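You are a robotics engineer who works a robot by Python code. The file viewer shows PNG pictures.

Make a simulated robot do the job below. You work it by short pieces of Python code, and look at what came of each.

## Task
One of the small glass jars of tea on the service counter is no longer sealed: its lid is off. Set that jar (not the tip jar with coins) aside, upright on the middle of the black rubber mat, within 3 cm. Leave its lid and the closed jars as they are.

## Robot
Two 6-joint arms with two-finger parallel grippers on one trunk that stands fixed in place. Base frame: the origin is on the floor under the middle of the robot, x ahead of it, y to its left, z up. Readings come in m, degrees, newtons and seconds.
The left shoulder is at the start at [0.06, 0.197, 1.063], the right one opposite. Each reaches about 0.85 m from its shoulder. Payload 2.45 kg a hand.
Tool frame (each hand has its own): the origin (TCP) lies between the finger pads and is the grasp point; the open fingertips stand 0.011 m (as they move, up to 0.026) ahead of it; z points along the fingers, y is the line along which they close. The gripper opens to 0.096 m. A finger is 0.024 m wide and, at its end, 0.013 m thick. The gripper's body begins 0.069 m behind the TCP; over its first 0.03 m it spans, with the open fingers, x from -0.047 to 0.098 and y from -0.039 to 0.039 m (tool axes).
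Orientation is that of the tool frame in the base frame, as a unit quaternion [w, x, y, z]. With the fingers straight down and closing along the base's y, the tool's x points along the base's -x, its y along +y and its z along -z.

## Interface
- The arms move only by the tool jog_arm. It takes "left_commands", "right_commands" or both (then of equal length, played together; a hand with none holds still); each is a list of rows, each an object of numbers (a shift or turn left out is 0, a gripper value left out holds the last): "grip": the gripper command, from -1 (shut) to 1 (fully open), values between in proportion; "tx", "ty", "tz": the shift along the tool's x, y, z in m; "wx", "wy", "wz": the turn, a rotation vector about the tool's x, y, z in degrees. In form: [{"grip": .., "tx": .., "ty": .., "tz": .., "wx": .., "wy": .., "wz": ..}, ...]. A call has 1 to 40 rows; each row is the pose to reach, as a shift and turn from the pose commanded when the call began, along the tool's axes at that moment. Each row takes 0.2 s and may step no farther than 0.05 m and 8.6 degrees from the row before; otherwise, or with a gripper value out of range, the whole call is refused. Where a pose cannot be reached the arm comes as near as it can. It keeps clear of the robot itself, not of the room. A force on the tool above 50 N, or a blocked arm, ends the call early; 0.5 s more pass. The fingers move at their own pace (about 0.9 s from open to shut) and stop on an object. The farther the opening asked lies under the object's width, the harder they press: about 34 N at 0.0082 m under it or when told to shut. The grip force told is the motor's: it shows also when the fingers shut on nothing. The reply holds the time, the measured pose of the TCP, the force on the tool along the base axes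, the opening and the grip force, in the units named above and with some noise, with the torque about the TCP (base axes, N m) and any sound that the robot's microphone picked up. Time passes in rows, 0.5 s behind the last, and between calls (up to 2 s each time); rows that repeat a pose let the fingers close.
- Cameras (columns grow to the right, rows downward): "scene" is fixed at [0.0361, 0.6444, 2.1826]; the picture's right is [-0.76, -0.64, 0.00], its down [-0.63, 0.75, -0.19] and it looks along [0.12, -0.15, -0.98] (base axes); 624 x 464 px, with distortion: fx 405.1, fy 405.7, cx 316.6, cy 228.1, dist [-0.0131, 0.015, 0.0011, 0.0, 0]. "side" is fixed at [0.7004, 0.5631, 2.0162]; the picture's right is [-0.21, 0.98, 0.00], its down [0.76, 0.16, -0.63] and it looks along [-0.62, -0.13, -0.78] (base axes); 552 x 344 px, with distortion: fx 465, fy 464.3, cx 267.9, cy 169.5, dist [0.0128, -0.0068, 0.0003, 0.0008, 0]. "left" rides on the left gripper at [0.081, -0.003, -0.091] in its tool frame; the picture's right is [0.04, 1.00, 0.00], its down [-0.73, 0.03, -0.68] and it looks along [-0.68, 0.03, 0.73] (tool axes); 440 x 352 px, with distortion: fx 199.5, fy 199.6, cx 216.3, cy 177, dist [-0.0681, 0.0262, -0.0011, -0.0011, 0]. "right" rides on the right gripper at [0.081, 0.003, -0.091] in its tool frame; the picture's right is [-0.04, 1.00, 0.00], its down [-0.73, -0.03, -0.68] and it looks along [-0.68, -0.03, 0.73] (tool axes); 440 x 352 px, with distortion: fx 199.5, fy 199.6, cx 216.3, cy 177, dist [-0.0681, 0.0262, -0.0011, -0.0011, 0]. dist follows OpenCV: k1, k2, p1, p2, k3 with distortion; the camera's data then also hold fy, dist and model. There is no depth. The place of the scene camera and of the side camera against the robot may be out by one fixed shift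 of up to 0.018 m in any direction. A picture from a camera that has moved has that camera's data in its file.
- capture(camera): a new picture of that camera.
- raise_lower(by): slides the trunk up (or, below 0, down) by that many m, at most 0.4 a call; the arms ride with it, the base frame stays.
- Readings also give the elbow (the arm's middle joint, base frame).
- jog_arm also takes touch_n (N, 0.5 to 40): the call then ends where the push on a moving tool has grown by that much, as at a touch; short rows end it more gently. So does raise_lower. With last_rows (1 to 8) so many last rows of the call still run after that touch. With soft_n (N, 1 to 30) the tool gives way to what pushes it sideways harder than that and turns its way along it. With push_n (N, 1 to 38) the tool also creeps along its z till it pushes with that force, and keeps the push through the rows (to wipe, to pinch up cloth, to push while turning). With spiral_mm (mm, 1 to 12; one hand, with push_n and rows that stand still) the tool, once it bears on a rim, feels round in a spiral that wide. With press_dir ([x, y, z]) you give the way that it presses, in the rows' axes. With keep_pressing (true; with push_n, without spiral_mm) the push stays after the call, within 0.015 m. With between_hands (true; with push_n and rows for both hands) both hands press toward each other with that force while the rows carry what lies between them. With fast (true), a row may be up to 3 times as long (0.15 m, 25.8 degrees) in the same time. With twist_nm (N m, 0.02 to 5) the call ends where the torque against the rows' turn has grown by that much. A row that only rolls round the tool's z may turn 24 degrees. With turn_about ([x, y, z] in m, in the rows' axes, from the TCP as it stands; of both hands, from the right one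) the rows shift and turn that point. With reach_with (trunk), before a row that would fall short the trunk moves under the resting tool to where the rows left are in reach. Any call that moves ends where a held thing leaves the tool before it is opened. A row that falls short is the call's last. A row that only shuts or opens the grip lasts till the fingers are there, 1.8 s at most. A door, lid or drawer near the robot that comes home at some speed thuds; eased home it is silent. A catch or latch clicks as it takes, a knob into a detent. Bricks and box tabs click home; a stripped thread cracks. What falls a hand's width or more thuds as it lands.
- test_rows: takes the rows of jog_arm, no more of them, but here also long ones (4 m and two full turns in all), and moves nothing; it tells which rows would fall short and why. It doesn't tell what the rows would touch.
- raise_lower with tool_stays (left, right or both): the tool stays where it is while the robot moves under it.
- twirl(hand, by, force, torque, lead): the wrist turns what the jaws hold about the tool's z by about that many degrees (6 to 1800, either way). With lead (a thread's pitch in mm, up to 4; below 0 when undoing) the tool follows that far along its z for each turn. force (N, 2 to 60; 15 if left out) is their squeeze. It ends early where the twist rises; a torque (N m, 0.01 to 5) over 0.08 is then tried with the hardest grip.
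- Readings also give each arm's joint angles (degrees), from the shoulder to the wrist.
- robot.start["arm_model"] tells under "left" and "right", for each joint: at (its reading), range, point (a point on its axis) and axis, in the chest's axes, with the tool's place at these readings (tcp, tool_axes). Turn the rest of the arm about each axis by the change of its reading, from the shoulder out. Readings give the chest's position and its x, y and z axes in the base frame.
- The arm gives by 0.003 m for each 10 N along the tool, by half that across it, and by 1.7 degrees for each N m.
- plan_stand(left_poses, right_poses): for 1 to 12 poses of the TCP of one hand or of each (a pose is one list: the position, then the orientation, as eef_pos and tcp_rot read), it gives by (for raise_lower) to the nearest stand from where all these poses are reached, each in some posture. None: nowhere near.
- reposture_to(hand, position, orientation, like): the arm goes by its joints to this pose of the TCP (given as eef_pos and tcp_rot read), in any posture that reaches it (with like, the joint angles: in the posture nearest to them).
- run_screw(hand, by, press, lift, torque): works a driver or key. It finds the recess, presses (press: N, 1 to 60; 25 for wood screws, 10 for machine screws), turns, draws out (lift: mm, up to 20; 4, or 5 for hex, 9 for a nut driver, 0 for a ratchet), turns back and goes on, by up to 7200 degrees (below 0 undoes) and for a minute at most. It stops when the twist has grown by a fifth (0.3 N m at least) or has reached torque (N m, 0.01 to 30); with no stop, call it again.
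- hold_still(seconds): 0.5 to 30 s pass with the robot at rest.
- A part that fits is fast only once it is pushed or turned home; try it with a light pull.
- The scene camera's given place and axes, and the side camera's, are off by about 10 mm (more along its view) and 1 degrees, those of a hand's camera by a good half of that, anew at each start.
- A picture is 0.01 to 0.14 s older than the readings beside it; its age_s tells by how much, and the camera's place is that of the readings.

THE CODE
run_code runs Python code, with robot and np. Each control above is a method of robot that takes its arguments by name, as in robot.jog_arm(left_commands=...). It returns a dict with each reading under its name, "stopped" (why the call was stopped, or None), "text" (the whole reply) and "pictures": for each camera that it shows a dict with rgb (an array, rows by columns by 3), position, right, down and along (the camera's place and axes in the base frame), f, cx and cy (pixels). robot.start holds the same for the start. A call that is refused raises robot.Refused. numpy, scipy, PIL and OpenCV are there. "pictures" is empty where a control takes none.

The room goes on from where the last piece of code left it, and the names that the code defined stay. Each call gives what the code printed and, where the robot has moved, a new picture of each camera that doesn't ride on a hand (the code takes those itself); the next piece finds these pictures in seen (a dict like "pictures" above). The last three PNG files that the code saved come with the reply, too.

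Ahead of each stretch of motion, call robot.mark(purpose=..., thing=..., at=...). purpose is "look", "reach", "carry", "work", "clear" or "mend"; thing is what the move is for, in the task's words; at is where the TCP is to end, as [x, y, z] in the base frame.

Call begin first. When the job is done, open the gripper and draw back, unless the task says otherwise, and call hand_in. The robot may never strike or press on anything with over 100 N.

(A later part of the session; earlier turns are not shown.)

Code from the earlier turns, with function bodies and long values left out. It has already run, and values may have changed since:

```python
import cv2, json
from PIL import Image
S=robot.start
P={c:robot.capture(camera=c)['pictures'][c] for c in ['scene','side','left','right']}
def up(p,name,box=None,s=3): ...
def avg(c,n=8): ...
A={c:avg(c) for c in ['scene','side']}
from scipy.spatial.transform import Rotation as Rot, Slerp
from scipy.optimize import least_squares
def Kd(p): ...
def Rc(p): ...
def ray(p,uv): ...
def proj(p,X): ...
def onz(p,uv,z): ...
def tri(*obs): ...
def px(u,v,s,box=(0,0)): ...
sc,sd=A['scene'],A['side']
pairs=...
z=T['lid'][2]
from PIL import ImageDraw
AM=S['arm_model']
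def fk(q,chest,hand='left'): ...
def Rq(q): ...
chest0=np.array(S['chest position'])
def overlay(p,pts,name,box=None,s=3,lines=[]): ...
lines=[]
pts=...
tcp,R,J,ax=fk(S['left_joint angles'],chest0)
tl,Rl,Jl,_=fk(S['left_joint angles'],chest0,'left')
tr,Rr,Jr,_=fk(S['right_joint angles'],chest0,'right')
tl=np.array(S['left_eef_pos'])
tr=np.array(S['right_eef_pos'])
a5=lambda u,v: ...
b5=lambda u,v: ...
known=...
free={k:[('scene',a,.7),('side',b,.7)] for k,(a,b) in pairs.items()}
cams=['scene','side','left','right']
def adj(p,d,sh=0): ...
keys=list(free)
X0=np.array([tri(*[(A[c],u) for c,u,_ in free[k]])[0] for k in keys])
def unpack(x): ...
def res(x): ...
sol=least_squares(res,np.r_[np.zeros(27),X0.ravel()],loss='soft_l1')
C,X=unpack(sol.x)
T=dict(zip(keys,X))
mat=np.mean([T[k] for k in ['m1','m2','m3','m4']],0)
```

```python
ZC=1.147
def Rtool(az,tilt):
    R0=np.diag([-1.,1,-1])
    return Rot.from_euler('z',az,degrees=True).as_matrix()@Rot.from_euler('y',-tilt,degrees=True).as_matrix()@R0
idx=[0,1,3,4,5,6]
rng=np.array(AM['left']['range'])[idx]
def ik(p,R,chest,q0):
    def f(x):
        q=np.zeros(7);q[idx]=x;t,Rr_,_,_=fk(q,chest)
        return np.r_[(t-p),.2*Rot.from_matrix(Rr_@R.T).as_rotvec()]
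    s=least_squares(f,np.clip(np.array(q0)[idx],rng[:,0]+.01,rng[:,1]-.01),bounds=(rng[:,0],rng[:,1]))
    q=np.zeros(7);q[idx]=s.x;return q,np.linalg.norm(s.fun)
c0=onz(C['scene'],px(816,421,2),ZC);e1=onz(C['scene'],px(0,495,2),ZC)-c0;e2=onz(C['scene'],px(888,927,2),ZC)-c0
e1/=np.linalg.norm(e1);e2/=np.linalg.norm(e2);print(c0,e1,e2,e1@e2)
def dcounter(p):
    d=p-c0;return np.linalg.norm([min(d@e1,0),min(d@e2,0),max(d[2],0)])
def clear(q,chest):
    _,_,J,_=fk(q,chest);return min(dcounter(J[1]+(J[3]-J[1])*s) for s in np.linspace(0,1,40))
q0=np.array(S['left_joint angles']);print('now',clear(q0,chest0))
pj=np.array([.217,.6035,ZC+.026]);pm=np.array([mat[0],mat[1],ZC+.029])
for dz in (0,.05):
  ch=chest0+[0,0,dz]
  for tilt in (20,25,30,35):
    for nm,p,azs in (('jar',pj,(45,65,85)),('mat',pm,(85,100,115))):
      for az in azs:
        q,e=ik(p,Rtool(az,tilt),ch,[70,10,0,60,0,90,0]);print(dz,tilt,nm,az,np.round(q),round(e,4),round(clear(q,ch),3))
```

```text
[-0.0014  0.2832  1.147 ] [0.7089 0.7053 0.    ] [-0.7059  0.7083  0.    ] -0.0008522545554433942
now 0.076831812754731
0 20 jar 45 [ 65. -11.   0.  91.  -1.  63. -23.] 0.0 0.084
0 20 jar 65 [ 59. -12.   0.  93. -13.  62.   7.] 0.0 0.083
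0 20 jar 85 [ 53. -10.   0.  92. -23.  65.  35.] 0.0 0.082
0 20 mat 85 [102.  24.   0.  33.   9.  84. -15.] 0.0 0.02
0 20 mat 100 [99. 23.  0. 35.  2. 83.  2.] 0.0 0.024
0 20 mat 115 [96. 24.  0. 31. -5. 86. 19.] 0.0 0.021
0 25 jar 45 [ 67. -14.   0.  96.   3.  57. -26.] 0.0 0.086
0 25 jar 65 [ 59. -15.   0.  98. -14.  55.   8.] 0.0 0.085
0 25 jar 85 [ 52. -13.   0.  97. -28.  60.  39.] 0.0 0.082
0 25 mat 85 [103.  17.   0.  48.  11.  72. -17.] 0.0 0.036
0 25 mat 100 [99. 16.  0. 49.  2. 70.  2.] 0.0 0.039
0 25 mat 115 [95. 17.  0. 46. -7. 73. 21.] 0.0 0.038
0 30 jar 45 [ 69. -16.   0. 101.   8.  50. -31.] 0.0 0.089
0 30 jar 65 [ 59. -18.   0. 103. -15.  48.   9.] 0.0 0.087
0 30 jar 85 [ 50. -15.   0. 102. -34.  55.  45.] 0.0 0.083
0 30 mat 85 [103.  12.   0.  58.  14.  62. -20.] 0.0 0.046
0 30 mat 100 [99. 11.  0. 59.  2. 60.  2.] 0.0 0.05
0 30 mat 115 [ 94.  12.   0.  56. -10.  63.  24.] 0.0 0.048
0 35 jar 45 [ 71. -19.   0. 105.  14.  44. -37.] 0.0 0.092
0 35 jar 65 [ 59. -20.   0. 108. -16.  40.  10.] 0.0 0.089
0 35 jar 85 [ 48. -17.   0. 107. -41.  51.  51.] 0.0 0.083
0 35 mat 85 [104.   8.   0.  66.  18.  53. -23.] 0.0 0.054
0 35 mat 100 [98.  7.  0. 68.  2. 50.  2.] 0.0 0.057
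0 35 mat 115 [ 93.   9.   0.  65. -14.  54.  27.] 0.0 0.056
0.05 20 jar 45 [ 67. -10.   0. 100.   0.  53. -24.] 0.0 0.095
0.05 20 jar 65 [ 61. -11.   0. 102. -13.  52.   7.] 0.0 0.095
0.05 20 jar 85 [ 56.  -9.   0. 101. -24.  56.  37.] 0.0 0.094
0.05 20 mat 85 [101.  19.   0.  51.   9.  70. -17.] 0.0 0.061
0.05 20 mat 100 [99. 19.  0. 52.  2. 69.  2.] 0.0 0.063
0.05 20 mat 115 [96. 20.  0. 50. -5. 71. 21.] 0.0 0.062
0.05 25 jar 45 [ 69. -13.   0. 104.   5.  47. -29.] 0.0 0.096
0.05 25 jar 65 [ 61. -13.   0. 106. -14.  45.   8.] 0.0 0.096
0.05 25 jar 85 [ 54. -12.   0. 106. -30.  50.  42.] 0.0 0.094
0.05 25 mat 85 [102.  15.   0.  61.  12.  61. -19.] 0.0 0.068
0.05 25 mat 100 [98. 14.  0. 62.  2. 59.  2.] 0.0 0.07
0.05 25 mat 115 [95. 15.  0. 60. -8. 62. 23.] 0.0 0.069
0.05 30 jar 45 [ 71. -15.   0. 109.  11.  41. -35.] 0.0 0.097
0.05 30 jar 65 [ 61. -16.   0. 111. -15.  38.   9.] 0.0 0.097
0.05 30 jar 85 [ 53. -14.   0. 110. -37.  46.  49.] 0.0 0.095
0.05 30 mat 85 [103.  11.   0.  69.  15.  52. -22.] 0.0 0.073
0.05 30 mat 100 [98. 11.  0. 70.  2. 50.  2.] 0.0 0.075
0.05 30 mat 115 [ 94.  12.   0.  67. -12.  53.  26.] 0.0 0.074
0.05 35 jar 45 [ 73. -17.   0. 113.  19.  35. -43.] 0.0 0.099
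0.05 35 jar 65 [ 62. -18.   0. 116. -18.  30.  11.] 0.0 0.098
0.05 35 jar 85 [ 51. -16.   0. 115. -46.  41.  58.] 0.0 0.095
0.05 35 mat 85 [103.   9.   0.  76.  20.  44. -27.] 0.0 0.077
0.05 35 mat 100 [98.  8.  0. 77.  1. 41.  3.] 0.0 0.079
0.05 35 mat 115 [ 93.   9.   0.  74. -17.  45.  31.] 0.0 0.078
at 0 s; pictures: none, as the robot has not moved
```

```python
def show(r):
    print({k:r[k] for k in ['stopped','t','left_eef_pos','left_tcp_rot','left_ft_force','left_wrist_torque','left_gripper_width','left_grasp_force','left_joint angles','chest position'] if k in r})
def rows_from(p0,R0,poses,grip=None):
    out=[]
    for p,R in poses:
        t=R0.T@(p-p0);w=np.degrees(Rot.from_matrix(R0.T@R).as_rotvec())
        d=dict(zip(['tx','ty','tz','wx','wy','wz'],map(float,np.r_[t,w])))
        if grip is not None:d['grip']=grip
        out.append(d)
    return out
def ease(n): return (1-np.cos(np.pi*np.arange(1,n+1)/n))/2
Rg=Rtool(65,30); pre=pj-0.075*Rg[:,2]
robot.mark(purpose='reach',thing='the open glass jar of tea',at=[float(v) for v in pre])
r=robot.raise_lower(by=0.05);print(r['text'])
p0=np.array(r['left_eef_pos']);R0=Rq(r['left_tcp_rot']);ch=np.array(r['chest position'])
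poses=[]
for s in ease(16):
    p=p0+(pre-p0)*s; p[2]=p0[2]+(pre[2]-p0[2])*s**2.2
    poses.append((p,Rtool(65*s,30*s)))
q=np.array(r['left_joint angles'])
for p,R in poses:
    q,e=ik(p,R,ch,q);print(p,np.round(q),round(e,4),round(clear(q,ch),3))
rows=rows_from(p0,R0,poses)
print(robot.test_rows(left_commands=rows)['text'])
```

```text
t: 1.2
left_eef_pos: [0.2971, 0.3226, 1.3493]
left_tcp_rot: [0.001, 0.0, 1.0, 0.0]
left_ft_force: [-0.2, -0.1, 0.0]
left_wrist_torque: [-0.01, 0.03, 0.0]
left_gripper_width: 0.0962
left_grasp_force: 0.1
left_joint angles: [-9.2, -8.3, 0.0, 76.7, -21.7, 113.3, 0.9]
left_elbow: [0.0462, 0.3133, 1.4289]
right_eef_pos: [0.3009, 0.0419, 1.349]
right_tcp_rot: [0.001, -0.001, 1.0, -0.001]
right_ft_force: [1.3, -0.1, -0.9]
right_wrist_torque: [-0.03, 0.02, -0.04]
right_gripper_width: 0.0959
right_grasp_force: 0.0
right_joint angles: [-57.8, 24.1, 0.0, 61.4, -11.3, 111.3, 55.2]
right_elbow: [0.1494, -0.1647, 1.4389]
trunk travel left (down, up): [-0.588, 0.002]
chest position: [-0.0006, 0.001, 1.1118]
chest axes: [[1.0, -0.0002, -0.0003], [0.0002, 1.0, -0.0001], [0.0003, 0.0001, 1.0]]
[0.2962 0.325  1.3493] [ -9.  -8.   0.  77. -22. 113.   1.] 0.0 0.089
[0.2934 0.332  1.3492] [ -8.  -9.   0.  77. -22. 112.   2.] 0.0 0.089
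[0.289  0.3434 1.3488] [ -5. -11.   0.  78. -22. 111.   2.] 0.0 0.088
[0.283  0.3588 1.3477] [ -2. -13.   0.  79. -22. 109.   3.] 0.0 0.086
[0.2758 0.3775 1.3452] [  2. -15.   0.  80. -22. 106.   3.] 0.0 0.085
[0.2675 0.3988 1.3409] [  8. -17.   0.  82. -22. 102.   4.] 0.0 0.085
[0.2585 0.422  1.3343] [ 15. -20.   0.  84. -21.  97.   4.] 0.0 0.085
[0.2491 0.4461 1.3251] [ 22. -22.   0.  87. -20.  91.   3.] 0.0 0.087
[0.2398 0.4701 1.3134] [ 30. -24.   0.  91. -19.  84.   3.] 0.0 0.09
[0.2308 0.4933 1.2999] [ 38. -25.   0.  94. -17.  77.   3.] 0.0 0.092
[0.2225 0.5146 1.2852] [ 44. -25.   0.  98. -16.  70.   4.] 0.0 0.094
[0.2152 0.5334 1.2707] [ 49. -25.   0. 101. -15.  64.   5.] 0.0 0.096
[0.2092 0.5487 1.2576] [ 53. -25.   0. 103. -15.  58.   7.] 0.0 0.097
[0.2048 0.5601 1.2471] [ 55. -25.   0. 105. -16.  54.   9.] 0.0 0.097
[0.2021 0.5671 1.2403] [ 56. -24.   0. 107. -16.  52.  10.] 0.0 0.097
[0.2012 0.5695 1.238 ] [ 57. -24.   0. 107. -16.  51.  11.] 0.0 0.097
every row is in reach
at 1 s; pictures: scene, side
```

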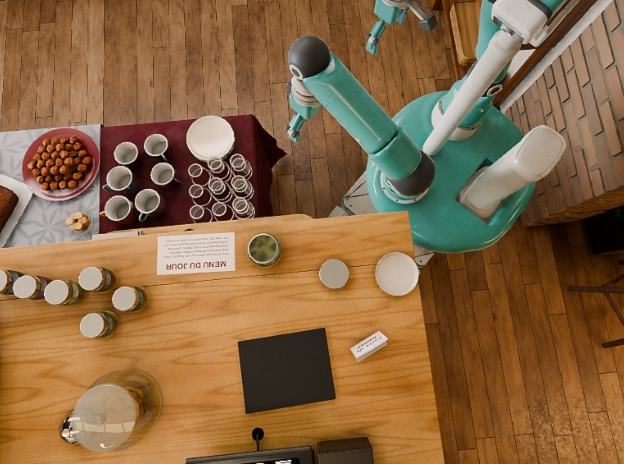

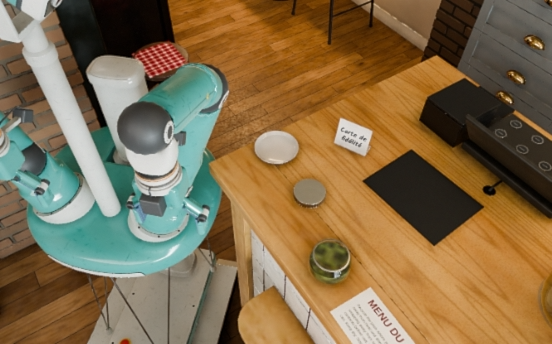

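```python
r1=r; A1={c:avg(c) for c in ['scene','side']}
r=robot.jog_arm(left_commands=rows);show(r)
r2=r; A2={c:avg(c) for c in ['scene','side','left']}
dL=sol.x[12:18]
L2=adj(A2['left'],dL)
def circ(c,rad,z): return [[c[0]+rad*np.cos(a),c[1]+rad*np.sin(a),z] for a in np.linspace(0,2*np.pi,60)]
overlay(L2,[r['left_eef_pos']],'a.png',s=3,lines=[circ(pj,.037,1.194),circ(pj,.043,ZC)])
up(A2['left'],'b.png',s=3)
```

```text
{'stopped': None, 't': 5.5, 'left_eef_pos': [0.1995, 0.5695, 1.2388], 'left_tcp_rot': [0.217, -0.52, 0.814, 0.137], 'left_ft_force': [-1.0, 0.5, 0.5], 'left_wrist_torque': [-0.01, 0.01, -0.01], 'left_gripper_width': 0.0962, 'left_grasp_force': 0.2, 'left_joint angles': [57.8, -24.1, 0.0, 106.3, -15.3, 51.2, 9.4], 'chest position': [-0.0008, 0.0009, 1.1119]}
at 6 s; pictures: scene, side, a.png, b.png
```

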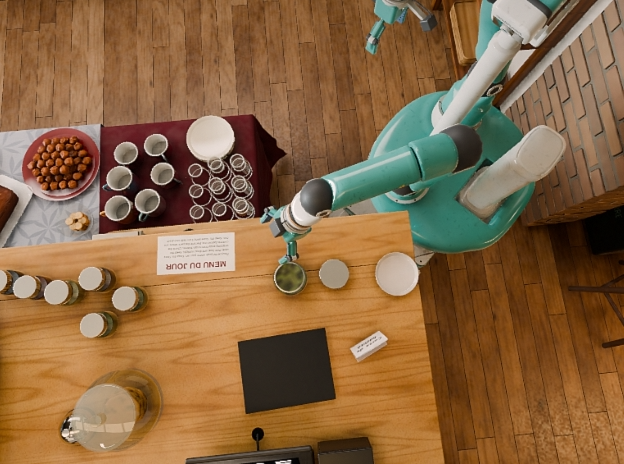

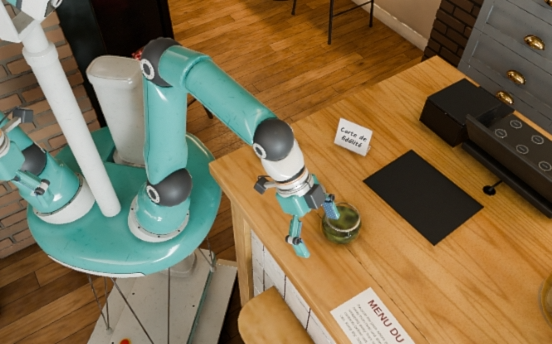

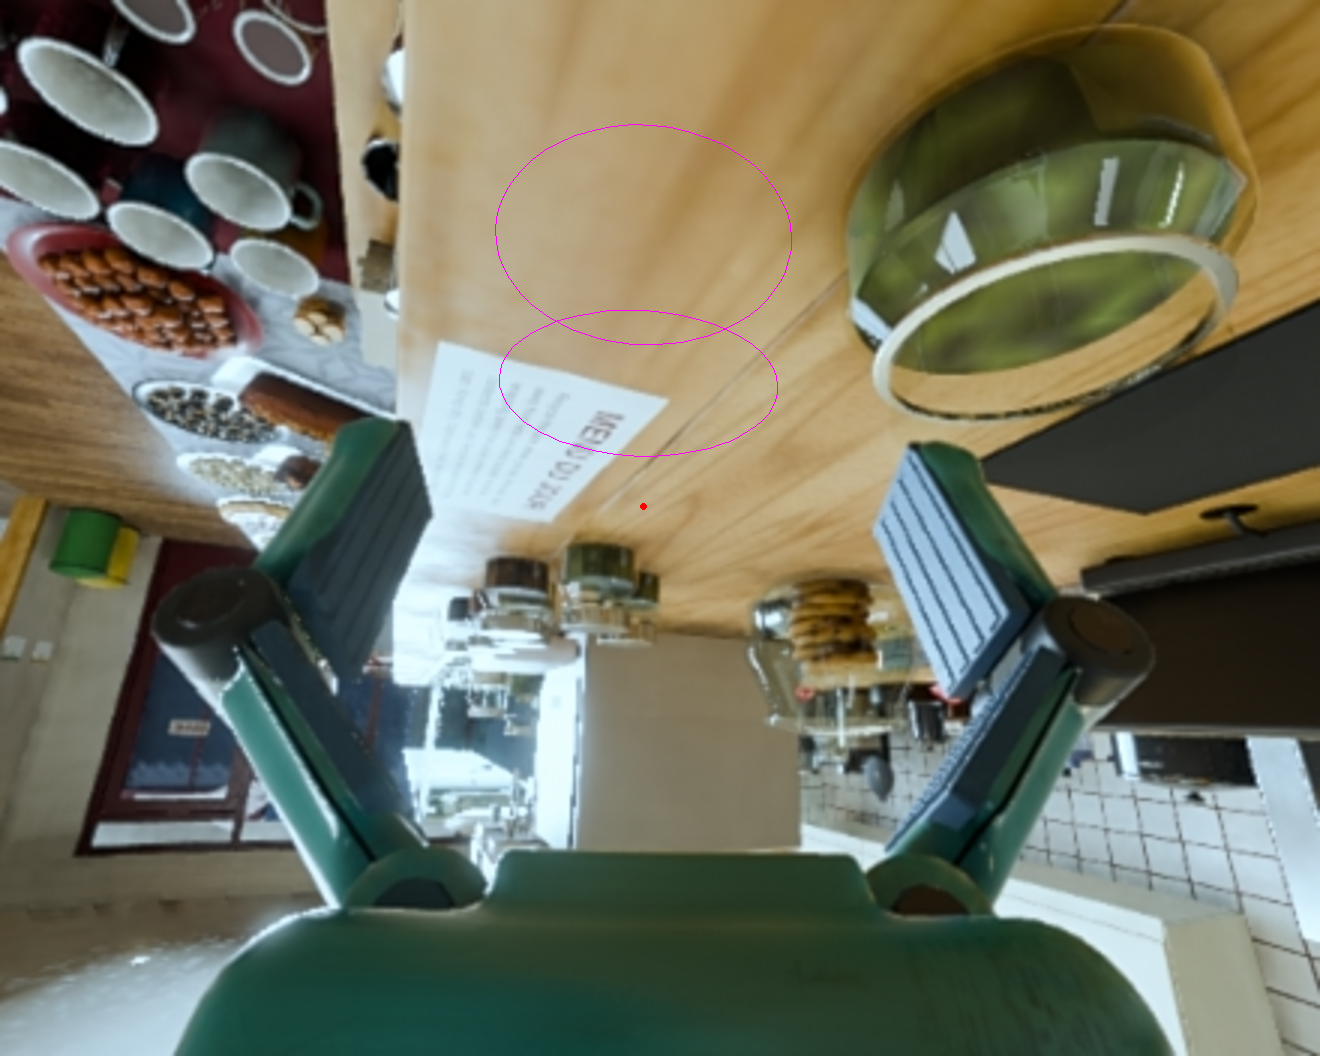

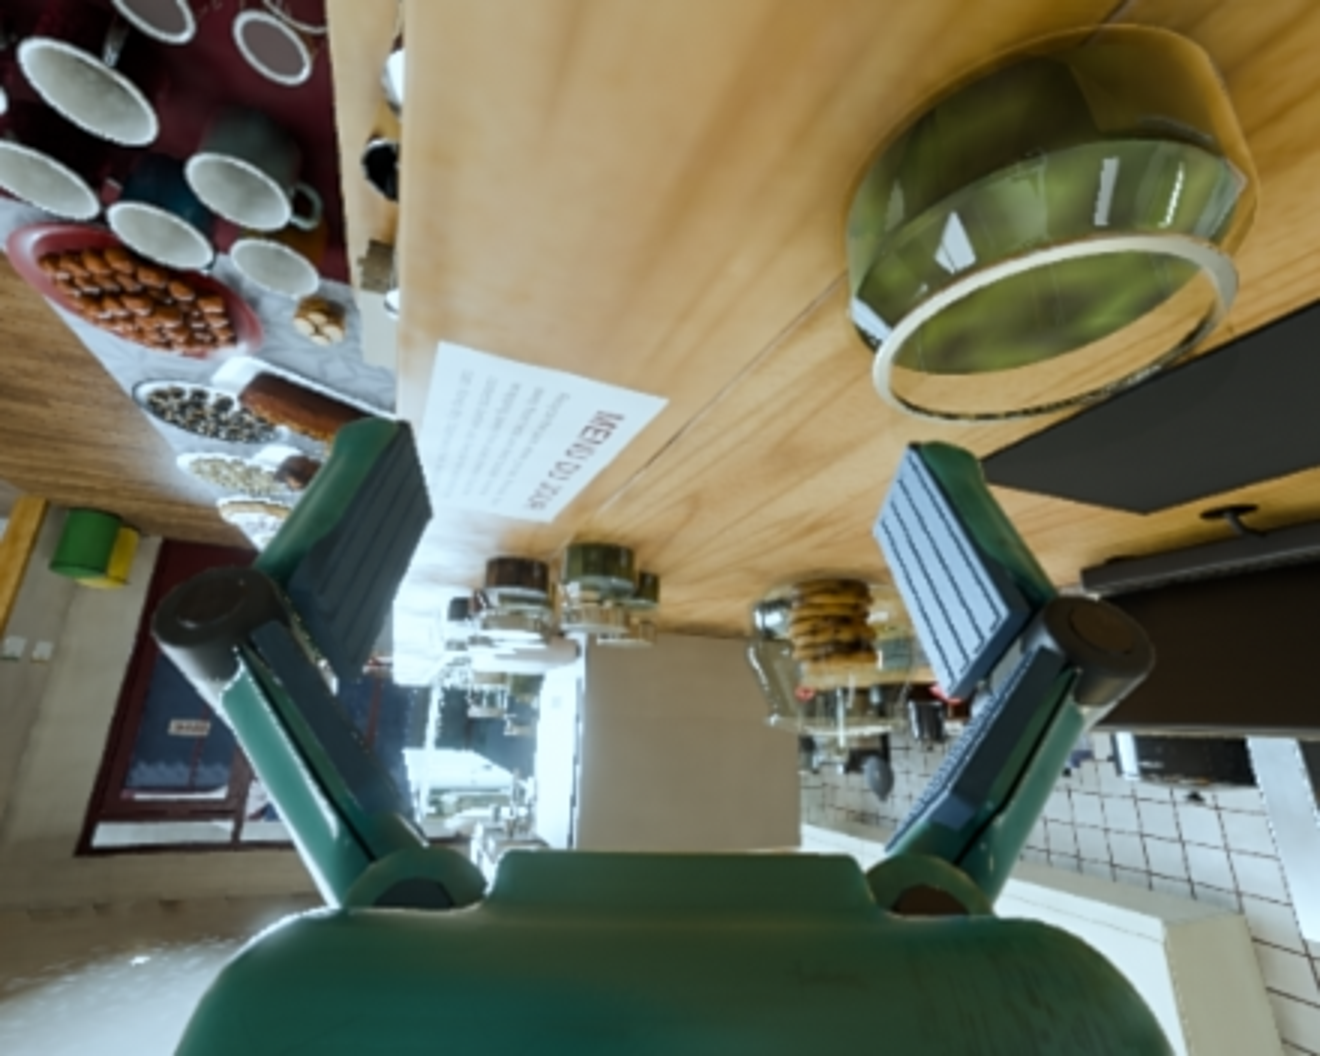

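```python
print(r2['text'])
A3={c:avg(c) for c in ['scene','side','left']}
for c in A3: 
    d=np.abs(A3[c]['rgb']-A2[c]['rgb']).mean(2);print(c,d.mean(),d.max())
up(A3['scene'],'a.png',box=(235,220,365,310),s=10)
up(A3['side'],'b.png',box=(280,170,380,295),s=8)
up(A3['left'],'c.png',box=(260,0,440,180),s=7)
print(A3['left']['position'],A2['left']['position'])
```

```text
t: 5.5
left_eef_pos: [0.1995, 0.5695, 1.2388]
left_tcp_rot: [0.217, -0.52, 0.814, 0.137]
left_ft_force: [-1.0, 0.5, 0.5]
left_wrist_torque: [-0.01, 0.01, -0.01]
left_gripper_width: 0.0962
left_grasp_force: 0.2
left_joint angles: [57.8, -24.1, 0.0, 106.3, -15.3, 51.2, 9.4]
left_elbow: [0.0044, 0.2265, 1.4419]
right_eef_pos: [0.3008, 0.0418, 1.3491]
right_tcp_rot: [0.001, -0.001, 1.0, -0.001]
right_ft_force: [0.0, 0.6, 0.6]
right_wrist_torque: [0.02, -0.02, -0.01]
right_gripper_width: 0.0959
right_grasp_force: 0.0
right_joint angles: [-57.8, 24.1, 0.0, 61.4, -11.3, 111.3, 55.2]
right_elbow: [0.1494, -0.1647, 1.4389]
left joints allow a turn about the tool's z of: [180.0, -160.0]
trunk travel left (down, up): [-0.588, 0.002]
chest position: [-0.0008, 0.0009, 1.1119]
chest axes: [[1.0, -0.0002, -0.0002], [0.0002, 1.0, 0.0], [0.0002, 0.0, 1.0]]
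scene 0.3009680431218686 1.5416666666666667
side 0.30808687226154363 1.4583333333333333
left 3.157995975378788 7.416666666666667
[0.1525 0.4644 1.2777] [0.1525 0.4644 1.2777]
at 6 s; pictures: a.png, b.png, c.png
```

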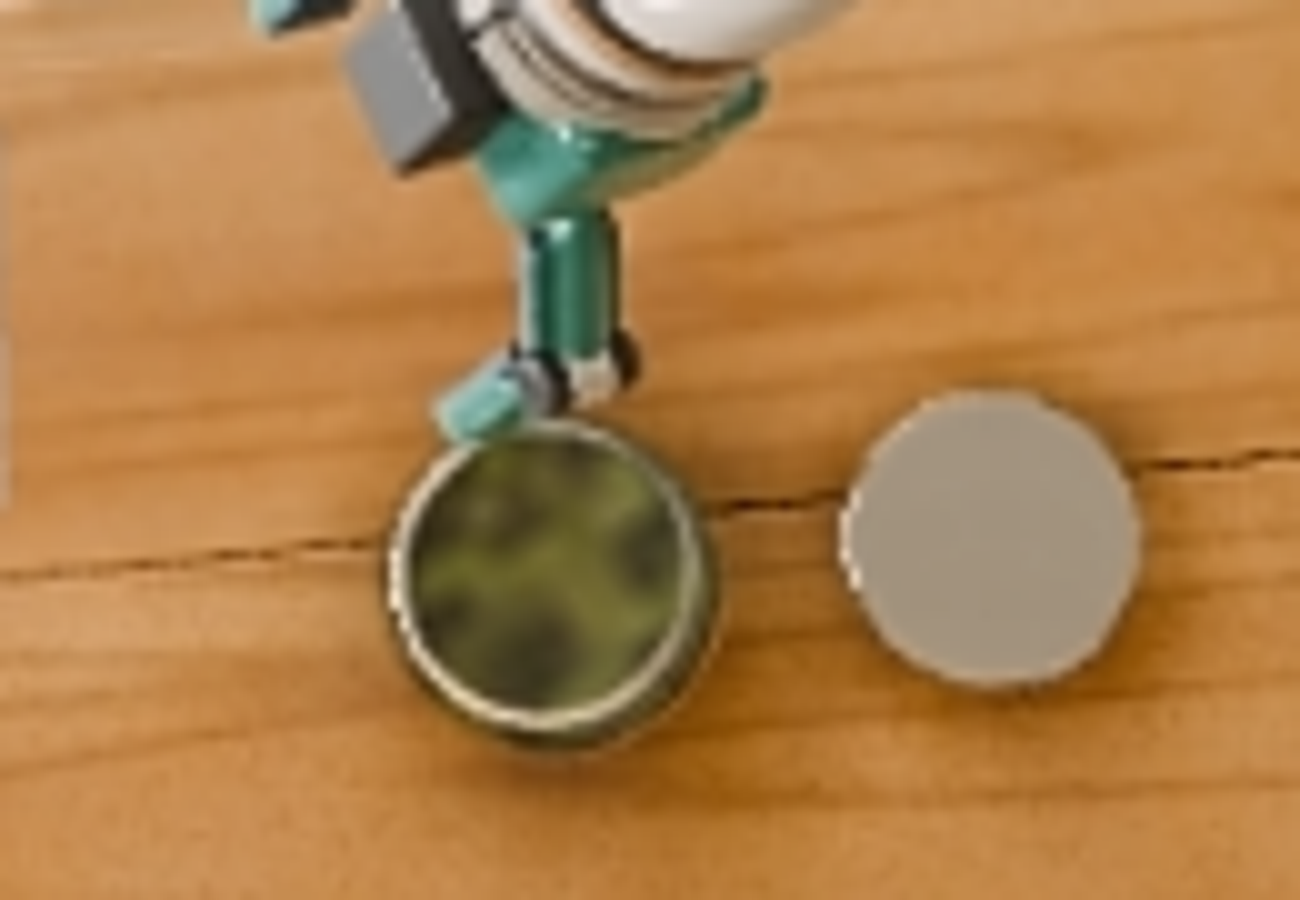

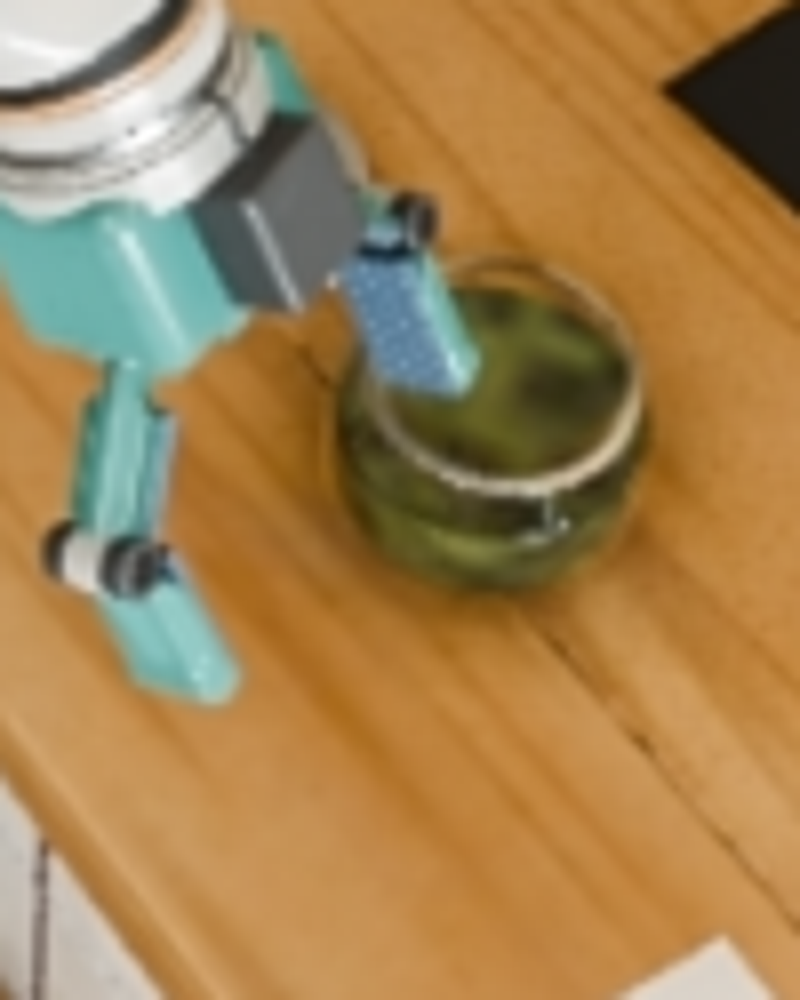

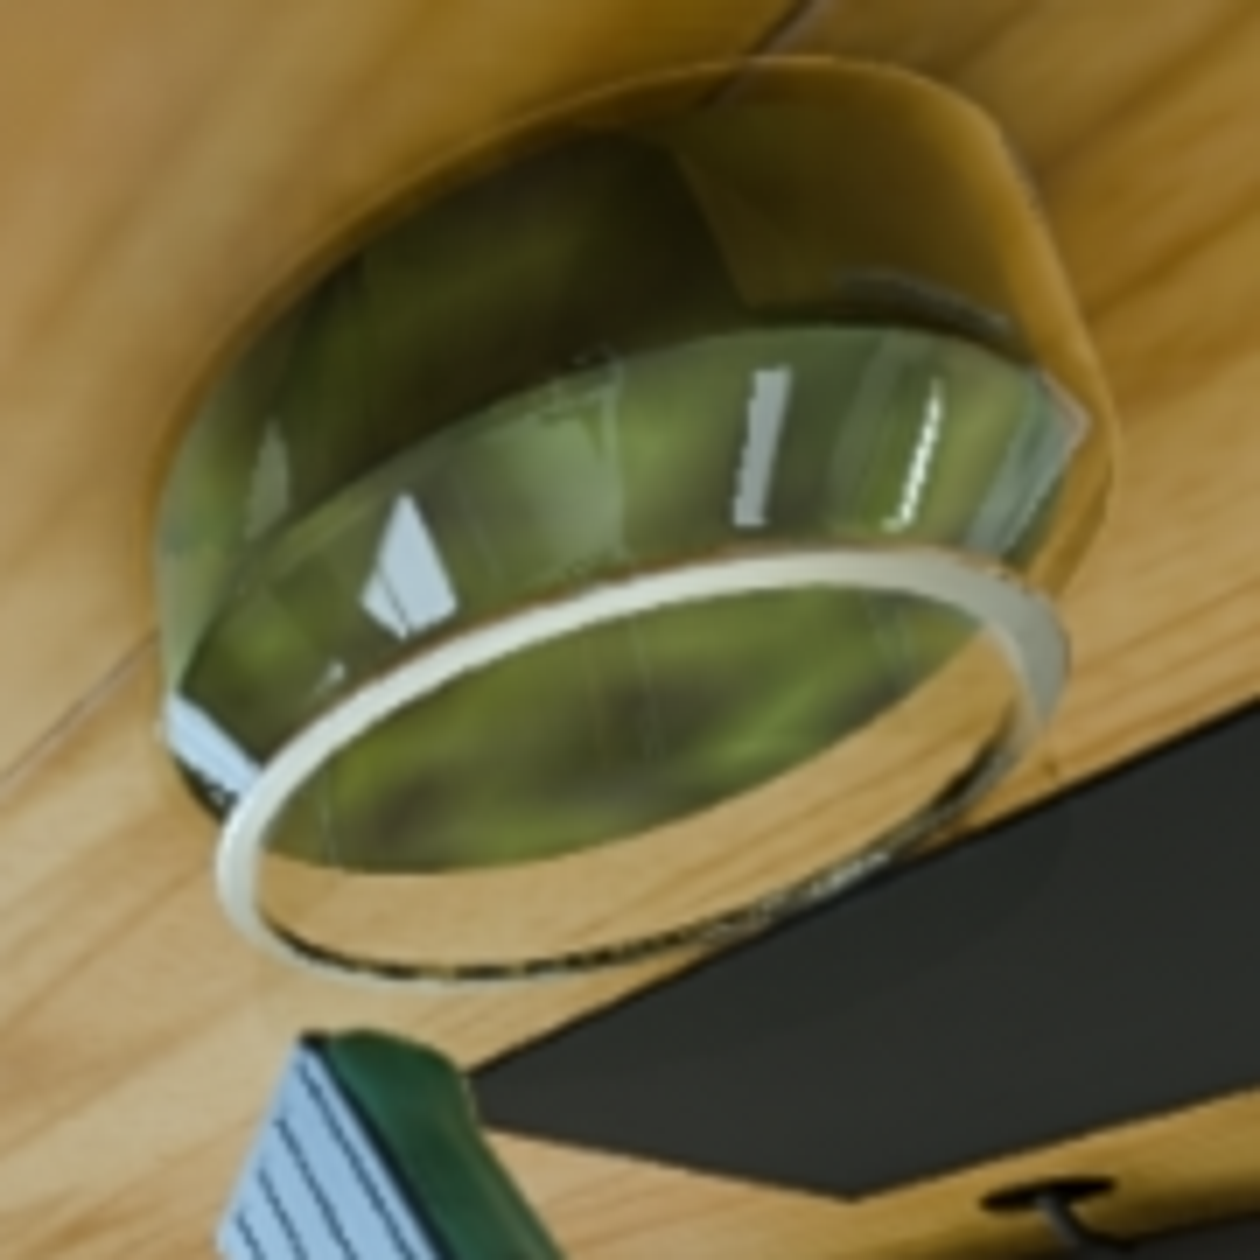

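```python
t2=np.array(r2['left_eef_pos']);R2=Rq(r2['left_tcp_rot'])
l7=lambda u,v:px(u,v,7,(260,0)); s8=lambda u,v:px(u,v,8,(280,170)); c10=lambda u,v:px(u,v,10,(235,220))
known2=known+[('side',t2+R2@[.012,.048,.011],s8(385,385),1),('side',t2+R2@[-.012,.048,.011],s8(455,395),1),('scene',t2+R2@[-.012,.048,.011],c10(435,405),1)]
free2={k:list(v) for k,v in free.items()}
for k,u in {'menu1':px(440,341,3),'menu2':px(668,400,3),'m4':l7(855,1199),'hole':l7(1048,1196),'cE':px(237,190,3),'cC':px(88,90,3),'cD':px(160,235,3),'cF':px(274,266,3)}.items(): free2[k].append(('left2',u,.7))
free2['menu3']=[('scene',px(314,550,2),.7),('left2',px(552,522,3),.7)]
free2['rim2']=[('scene',c10(543,573),.5),('side',s8(502,375),.7)]
keys2=list(free2)
rimp=[l7(*u) for u in [(217,870),(260,768),(400,655),(600,574),(800,547),(950,553),(1040,600),(1068,660),(1040,740),(960,825),(800,912),(600,975),(450,991),(320,978),(245,935)]]
botp=[l7(*u) for u in [(160,480),(230,355),(400,190),(600,90),(800,55),(920,72),(985,115)]]
shp=[l7(*u) for u in [(185,665),(270,540),(450,425),(650,345),(850,322),(1000,350),(1085,415)]]
def unpack2(x):
    C={c:adj(A[c],x[6*i:6*i+6],x[24:27] if i<2 else 0) for i,c in enumerate(cams)}
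    C['left2']=adj(A2['left'],x[12:18]+x[27:33])
    return C,x[33:37],x[37:].reshape(-1,3)
def res2(x):
    C,(zc,rr,rb,zs),X=unpack2(x);r=[];TT=dict(zip(keys2,X))
    for i in range(4):
        s=1 if i<2 else .6
        r+=list(x[6*i:6*i+6]/(s*np.array([.007,.007,.012,.012,.012,.012])))
    r+=list(x[24:27]/.009);r+=list(x[27:33]/np.array([.001]*3+[.003]*3))
    for c,Y,u,s in known2: r+=list((proj(C[c],Y)[0]-u)/s)
    for k,Y in TT.items():
        for c,u,s in free2[k]: r+=list((proj(C[c],Y)[0]-u)/s)
    for k in ['menu1','menu2','menu3','hole']: r.append((TT[k][2]-zc-.0003)/.0005)
    for k in ['m1','m2','m3','m4']: r.append((TT[k][2]-zc-.002)/.001)
    j=TT['rim2']
    for pts,z,rad in((rimp,j[2],rr),(botp,zc,rb),(shp,zs,rb)):
        for u in pts: r.append((np.linalg.norm(onz(C['left2'],u,z)[:2]-j[:2])-rad)/.0008)
    return np.array(r)
X0=[T.get(k,None) for k in keys2];X0[-2]=onz(C['scene'],px(314,550,2),ZC);X0[-1]=onz(C['scene'],c10(543,573),1.194)
sol2=least_squares(res2,np.r_[sol.x[:27],np.zeros(6),ZC,.037,.043,1.18,np.ravel(X0)],loss='soft_l1',x_scale=.01)
C2,g,X=unpack2(sol2.x);T2=dict(zip(keys2,X));print(sol2.x[:24].reshape(4,6),sol2.x[24:33],sol2.cost,g)
print(np.round(sol2.fun,1))
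for k in keys2:print(k,T2[k])
mat=np.mean([T2[k] for k in ['m1','m2','m3','m4']],0);print(mat)
j=T2['rim2']
overlay(C2['left2'],[t2],'a.png',box=(220,0,440,200),s=6,lines=[circ(j,g[1],j[2]),circ(j,g[2],g[0]),circ(j,g[2],g[3])])
```

```text
[[ 0.0039 -0.0002 -0.0002  0.0084  0.0092  0.0107]
 [ 0.0036 -0.001   0.0013  0.0019  0.0108  0.0044]
 [-0.0008  0.0016  0.0088 -0.0055  0.0008 -0.0075]
 [-0.0006 -0.0026 -0.0093 -0.0039  0.0062  0.003 ]] [-0.0109  0.0009  0.0007 -0.0013 -0.0004 -0.0006  0.0004 -0.0019 -0.0013] 23.601245536358896 [1.1409 0.0379 0.0412 1.171 ]
[ 0.6 -0.  -0.   0.7  0.8  0.9  0.5 -0.1  0.1  0.2  0.9  0.4 -0.2  0.4
  1.2 -0.8  0.1 -1.  -0.1 -0.6 -1.3 -0.5  0.9  0.4 -1.2  0.1  0.1 -1.3
 -0.4 -0.6  0.1 -0.6 -0.4  0.3  0.3 -0.3 -1.5  0.2 -1.1 -0.5 -1.  -0.3
 -0.1  0.3 -0.7  0.7  0.2  0.2 -0.4 -0.2  0.4  0.6 -0.2  0.6  0.2 -0.7
  0.2  0.2  0.2 -0.5 -0.6  0.7  0.3  0.2 -0.6 -0.5  0.8 -0.7  0.2  0.1
  0.9  0.1 -0.7  0.1 -0.1  0.1  0.  -0.   0.  -0.  -0.  -0.3 -0.1 -0.1
 -0.3 -0.5 -0.2 -0.  -0.7 -0.   0.2 -0.2  0.2 -0.1  0.  -0.2 -0.4 -0.2
  0.4 -0.2  0.2 -0.2 -0.1  0.2  0.7  0.2 -0.2 -0.4  0.1  0.1 -0.3 -0.3
  0.4  0.4  0.4  0.2 -0.1  0.2  0.7  0.3  0.1  0.   0.1 -0.1  0.1 -0.
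  0.1 -0.   0.   0.1  0.1 -0.  -0.  -0.   0.2  0.  -0.2  0.2 -0.2  0.
  0.  -0.   0.   0.   0.  -0.   0.   0.1 -0.2  0.6  0.4 -0.2 -0.2  0.1
 -0.1 -0.3 -0.2  0.5 -0.  -0.  -0.3  0.2  0.1 -0.1  0.4  0.1 -0.  -0.1
 -0.2  0.1  0.   0.1 -0.1  0.3  0.4 -0.4  0.3  0.   0.6  1.  -0.1 -0.1
 -0.1 -0.1  0.  -0.1 -0.2  0.1 -0.3 -0.2  0.8  1.7  1.3 -0.5 -0.5 -1.3
 -1.3 -0.9  0.4  0.1  0.5  0.1  0.5 -0.4 -0.9 -2.4 -1.  -0.1  0.4  1.1
  1.6 -0.2  0.8 -0.3  0.2 -0.3 -0.2  0.9]
rim [0.2175 0.6048 1.1894]
lid [0.043  0.5384 1.154 ]
m1 [0.1227 0.8191 1.1428]
m2 [-0.0232  0.657   1.1427]
m3 [-0.1484  0.769   1.143 ]
m4 [-0.0033  0.9315  1.1426]
corner [-0.0031  0.2847  1.1448]
menu1 [0.3121 0.6188 1.1412]
menu2 [0.2454 0.6918 1.1412]
hole [-0.0549  0.9482  1.1412]
plates [0.7396 0.3953 0.7441]
tc [0.6975 0.2086 0.7008]
tip [0.7046 0.0668 0.0132]
junc [1.1246 0.6209 0.707 ]
cA [0.8607 0.548  0.774 ]
cB [0.9227 0.6424 0.774 ]
cC [0.7631 0.6133 0.7756]
cD [0.8614 0.7251 0.7945]
cE [0.7245 0.721  0.7922]
cF [0.7856 0.8064 0.7956]
menu3 [0.391  0.8283 1.1412]
rim2 [0.1209 0.6188 1.1901]
[-0.0131  0.7942  1.1428]
at 6 s; pictures: a.png
```

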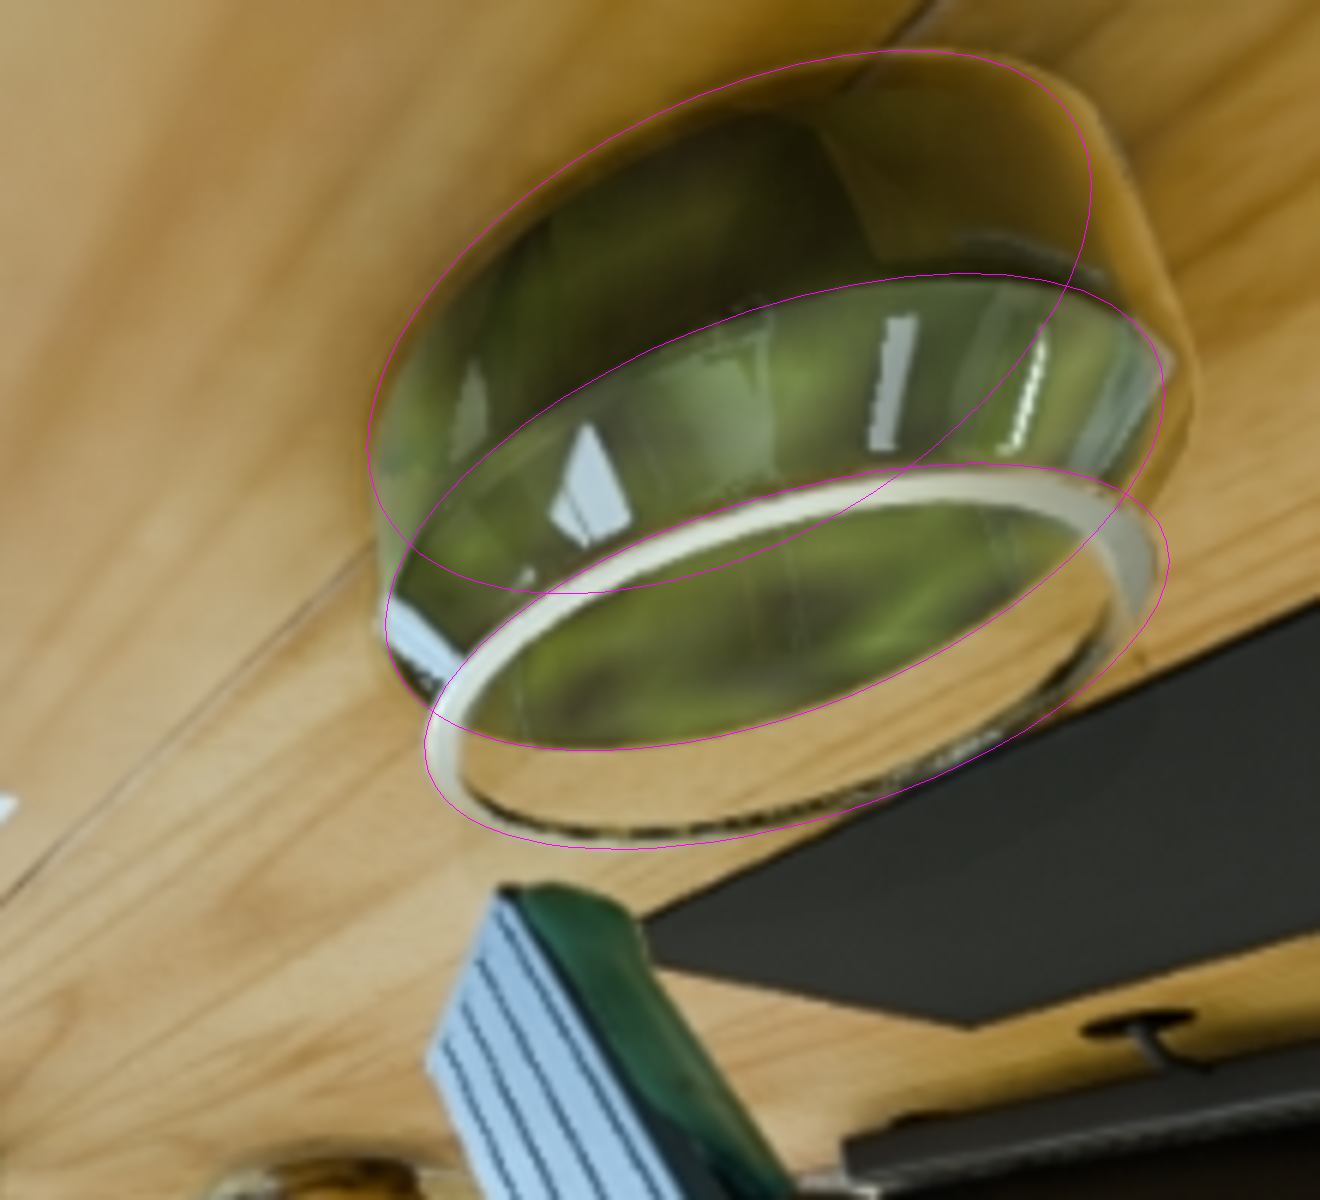

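```python
ZC=1.142
pj=np.array([.1205,.619,ZC+.025]);Rg=Rtool(78,30);pre2=pj-.062*Rg[:,2]
p0=t2;R0=R2
sl=Slerp([0,1],Rot.from_matrix([R0,Rg]))
poses=[]
for s in ease(7):
    p=p0+(pre2-p0)*s;p[2]=p0[2]+(pre2[2]-p0[2])*s**3
    poses.append((p,sl(s).as_matrix()))
robot.mark(purpose='reach',thing='the open glass jar of tea, at its new place',at=[float(v) for v in pj])
r=robot.jog_arm(left_commands=rows_from(p0,R0,poses));show(r)
r3=r;A4={c:avg(c) for c in ['scene','side','left']}
L4=adj(A4['left'],sol2.x[12:18])
overlay(L4,[r['left_eef_pos']],'a.png',box=(110,0,330,200),s=6,lines=[circ(j,g[1],j[2]),circ(j,g[2],g[0]),circ(j,g[2],g[3])])
```

```text
{'stopped': None, 't': 7.4, 'left_eef_pos': [0.1152, 0.5897, 1.2206], 'left_tcp_rot': [0.204, -0.605, 0.752, 0.163], 'left_ft_force': [0.3, 0.4, 0.5], 'left_wrist_torque': [0.0, 0.03, -0.02], 'left_gripper_width': 0.0962, 'left_grasp_force': 0.0, 'left_joint angles': [79.5, -25.9, 0.0, 110.3, -2.5, 45.6, -2.1], 'chest position': [-0.0007, 0.001, 1.1118]}
at 7 s; pictures: scene, side, a.png
```

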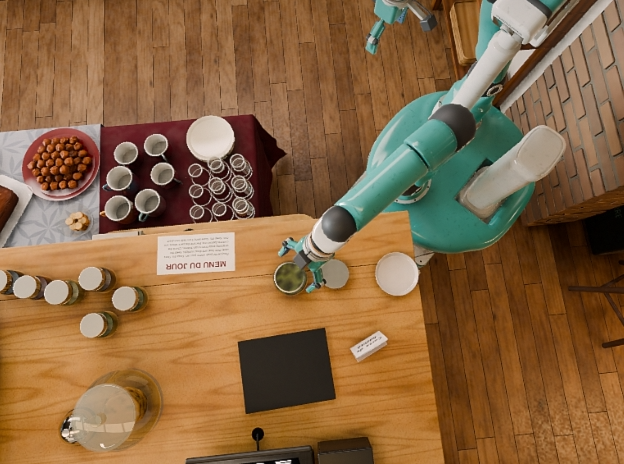

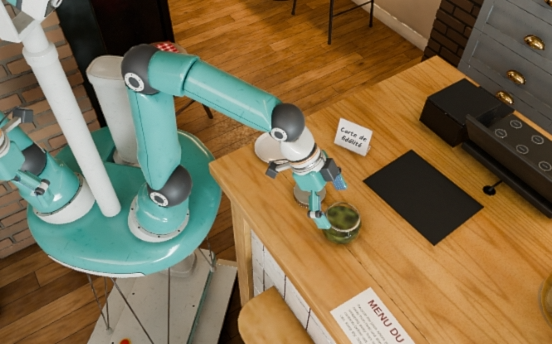

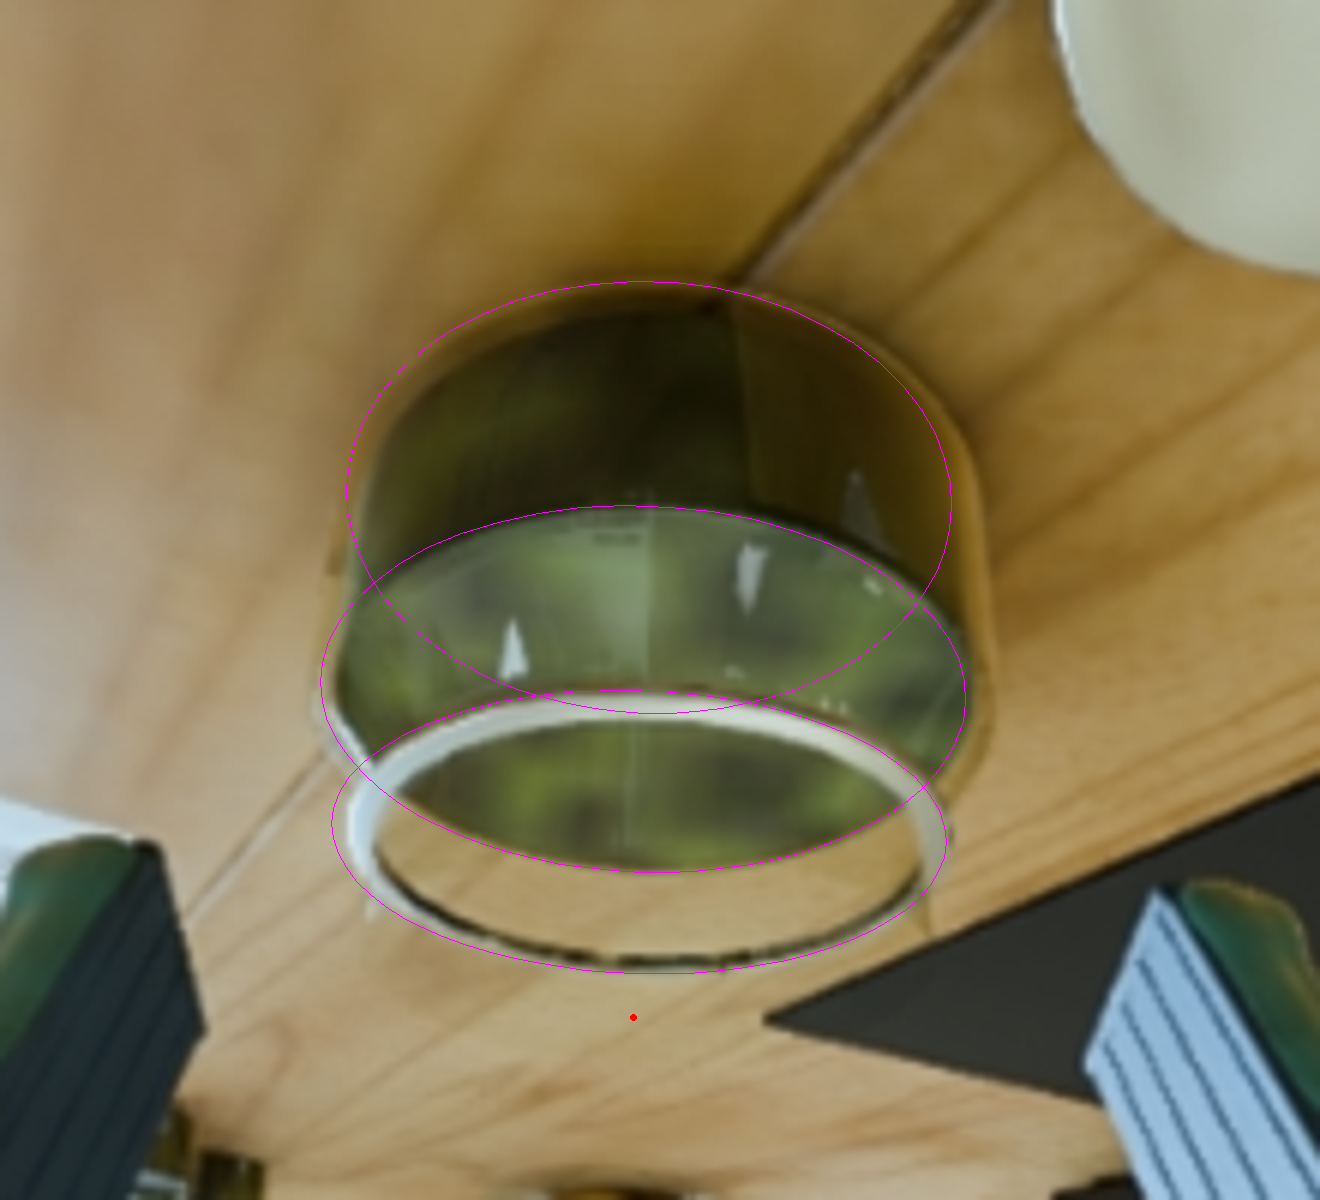

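```python
t3=np.array(r3['left_eef_pos']);R3=Rq(r3['left_tcp_rot'])
l6=lambda u,v:px(u,v,6,(110,0))
tips=np.array([[.012,-.048,.011],[-.012,-.048,.011],[.012,.048,.011],[-.012,.048,.011]])
obs=np.array([l6(160,845),l6(207,1030),l6(1160,885),l6(1085,1062)])
f=least_squares(lambda d:np.r_[(proj(L4,t3+(tips+d)@R3.T)-obs).ravel(),d/.003],np.zeros(3),x_scale=.001);print(f.x,f.fun)
tt=t3+R3@f.x
rp=np.array([onz(L4,l6(*u),1.19) for u in [(346,830),(380,765),(480,712),(630,692),(790,713),(900,770),(951,845),(915,905),(800,955),(650,972),(500,950),(390,897)]])
fc=least_squares(lambda c:np.linalg.norm(rp[:,:2]-c[:2],axis=1)-c[2],[.12,.62,.037]);print(fc.x)
ctr=np.r_[fc.x[:2],ZC+.025];print('in tool',R3.T@(ctr-tt),tt,pre2)
for u in [(311,690),(997,700)]:
    o,v=ray(L4,l6(*u));n=np.array([-v[1],v[0]]);n/=np.linalg.norm(n);print('body radius',n@(o[:2]-ctr[:2]))
```

```text
[-0.0007  0.0025 -0.0011] [-0.1598 -0.5063  0.2724  0.3329 -0.3111 -0.1917  0.0699  0.364  -0.2482
  0.8404 -0.3809]
[0.1198 0.6189 0.0371]
in tool [ 0.0023 -0.0007  0.0623] [0.1127 0.5903 1.222 ] [0.1141 0.5887 1.2207]
body radius -0.04309763916893746
body radius 0.043771544480656746
at 7 s; pictures: none, as the robot has not moved
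```

```python
d=np.array([.0018,-.0005,.0615])
robot.mark(purpose='reach',thing='the open glass jar of tea',at=[float(v) for v in pre2+Rg@d])
rows=[dict(tx=float(d[0]*s),ty=float(d[1]*s),tz=float(d[2]*s)) for s in np.linspace(0,1,13)[1:]]
r=robot.jog_arm(left_commands=rows,touch_n=6);show(r)
Lc=robot.capture(camera='left')['pictures']['left'];up(Lc,'a.png',s=2)
if not r['stopped']:
    r=robot.jog_arm(left_commands=[{'grip':.55},{'grip':.55}]);show(r)
    up(robot.capture(camera='left')['pictures']['left'],'b.png',s=2)
r4=r
```

```text
{'stopped': None, 't': 10.3, 'left_eef_pos': [0.1217, 0.6171, 1.1688], 'left_tcp_rot': [0.203, -0.605, 0.752, 0.164], 'left_ft_force': [-0.6, 0.0, 0.5], 'left_wrist_torque': [0.0, 0.0, -0.02], 'left_gripper_width': 0.0962, 'left_grasp_force': 0.0, 'left_joint angles': [80.0, -19.0, 0.0, 113.9, -2.6, 35.2, -2.1], 'chest position': [-0.0008, 0.0009, 1.1119]}
{'stopped': None, 't': 11.2, 'left_eef_pos': [0.122, 0.617, 1.1687], 'left_tcp_rot': [0.203, -0.605, 0.752, 0.164], 'left_ft_force': [-0.2, -1.5, -0.6], 'left_wrist_torque': [-0.01, -0.05, -0.01], 'left_gripper_width': 0.0865, 'left_grasp_force': 33.9, 'left_joint angles': [79.9, -19.0, 0.0, 113.9, -2.6, 35.2, -2.0], 'chest position': [-0.0008, 0.0009, 1.1118]}
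at 11 s; pictures: scene, side, a.png, b.png
```

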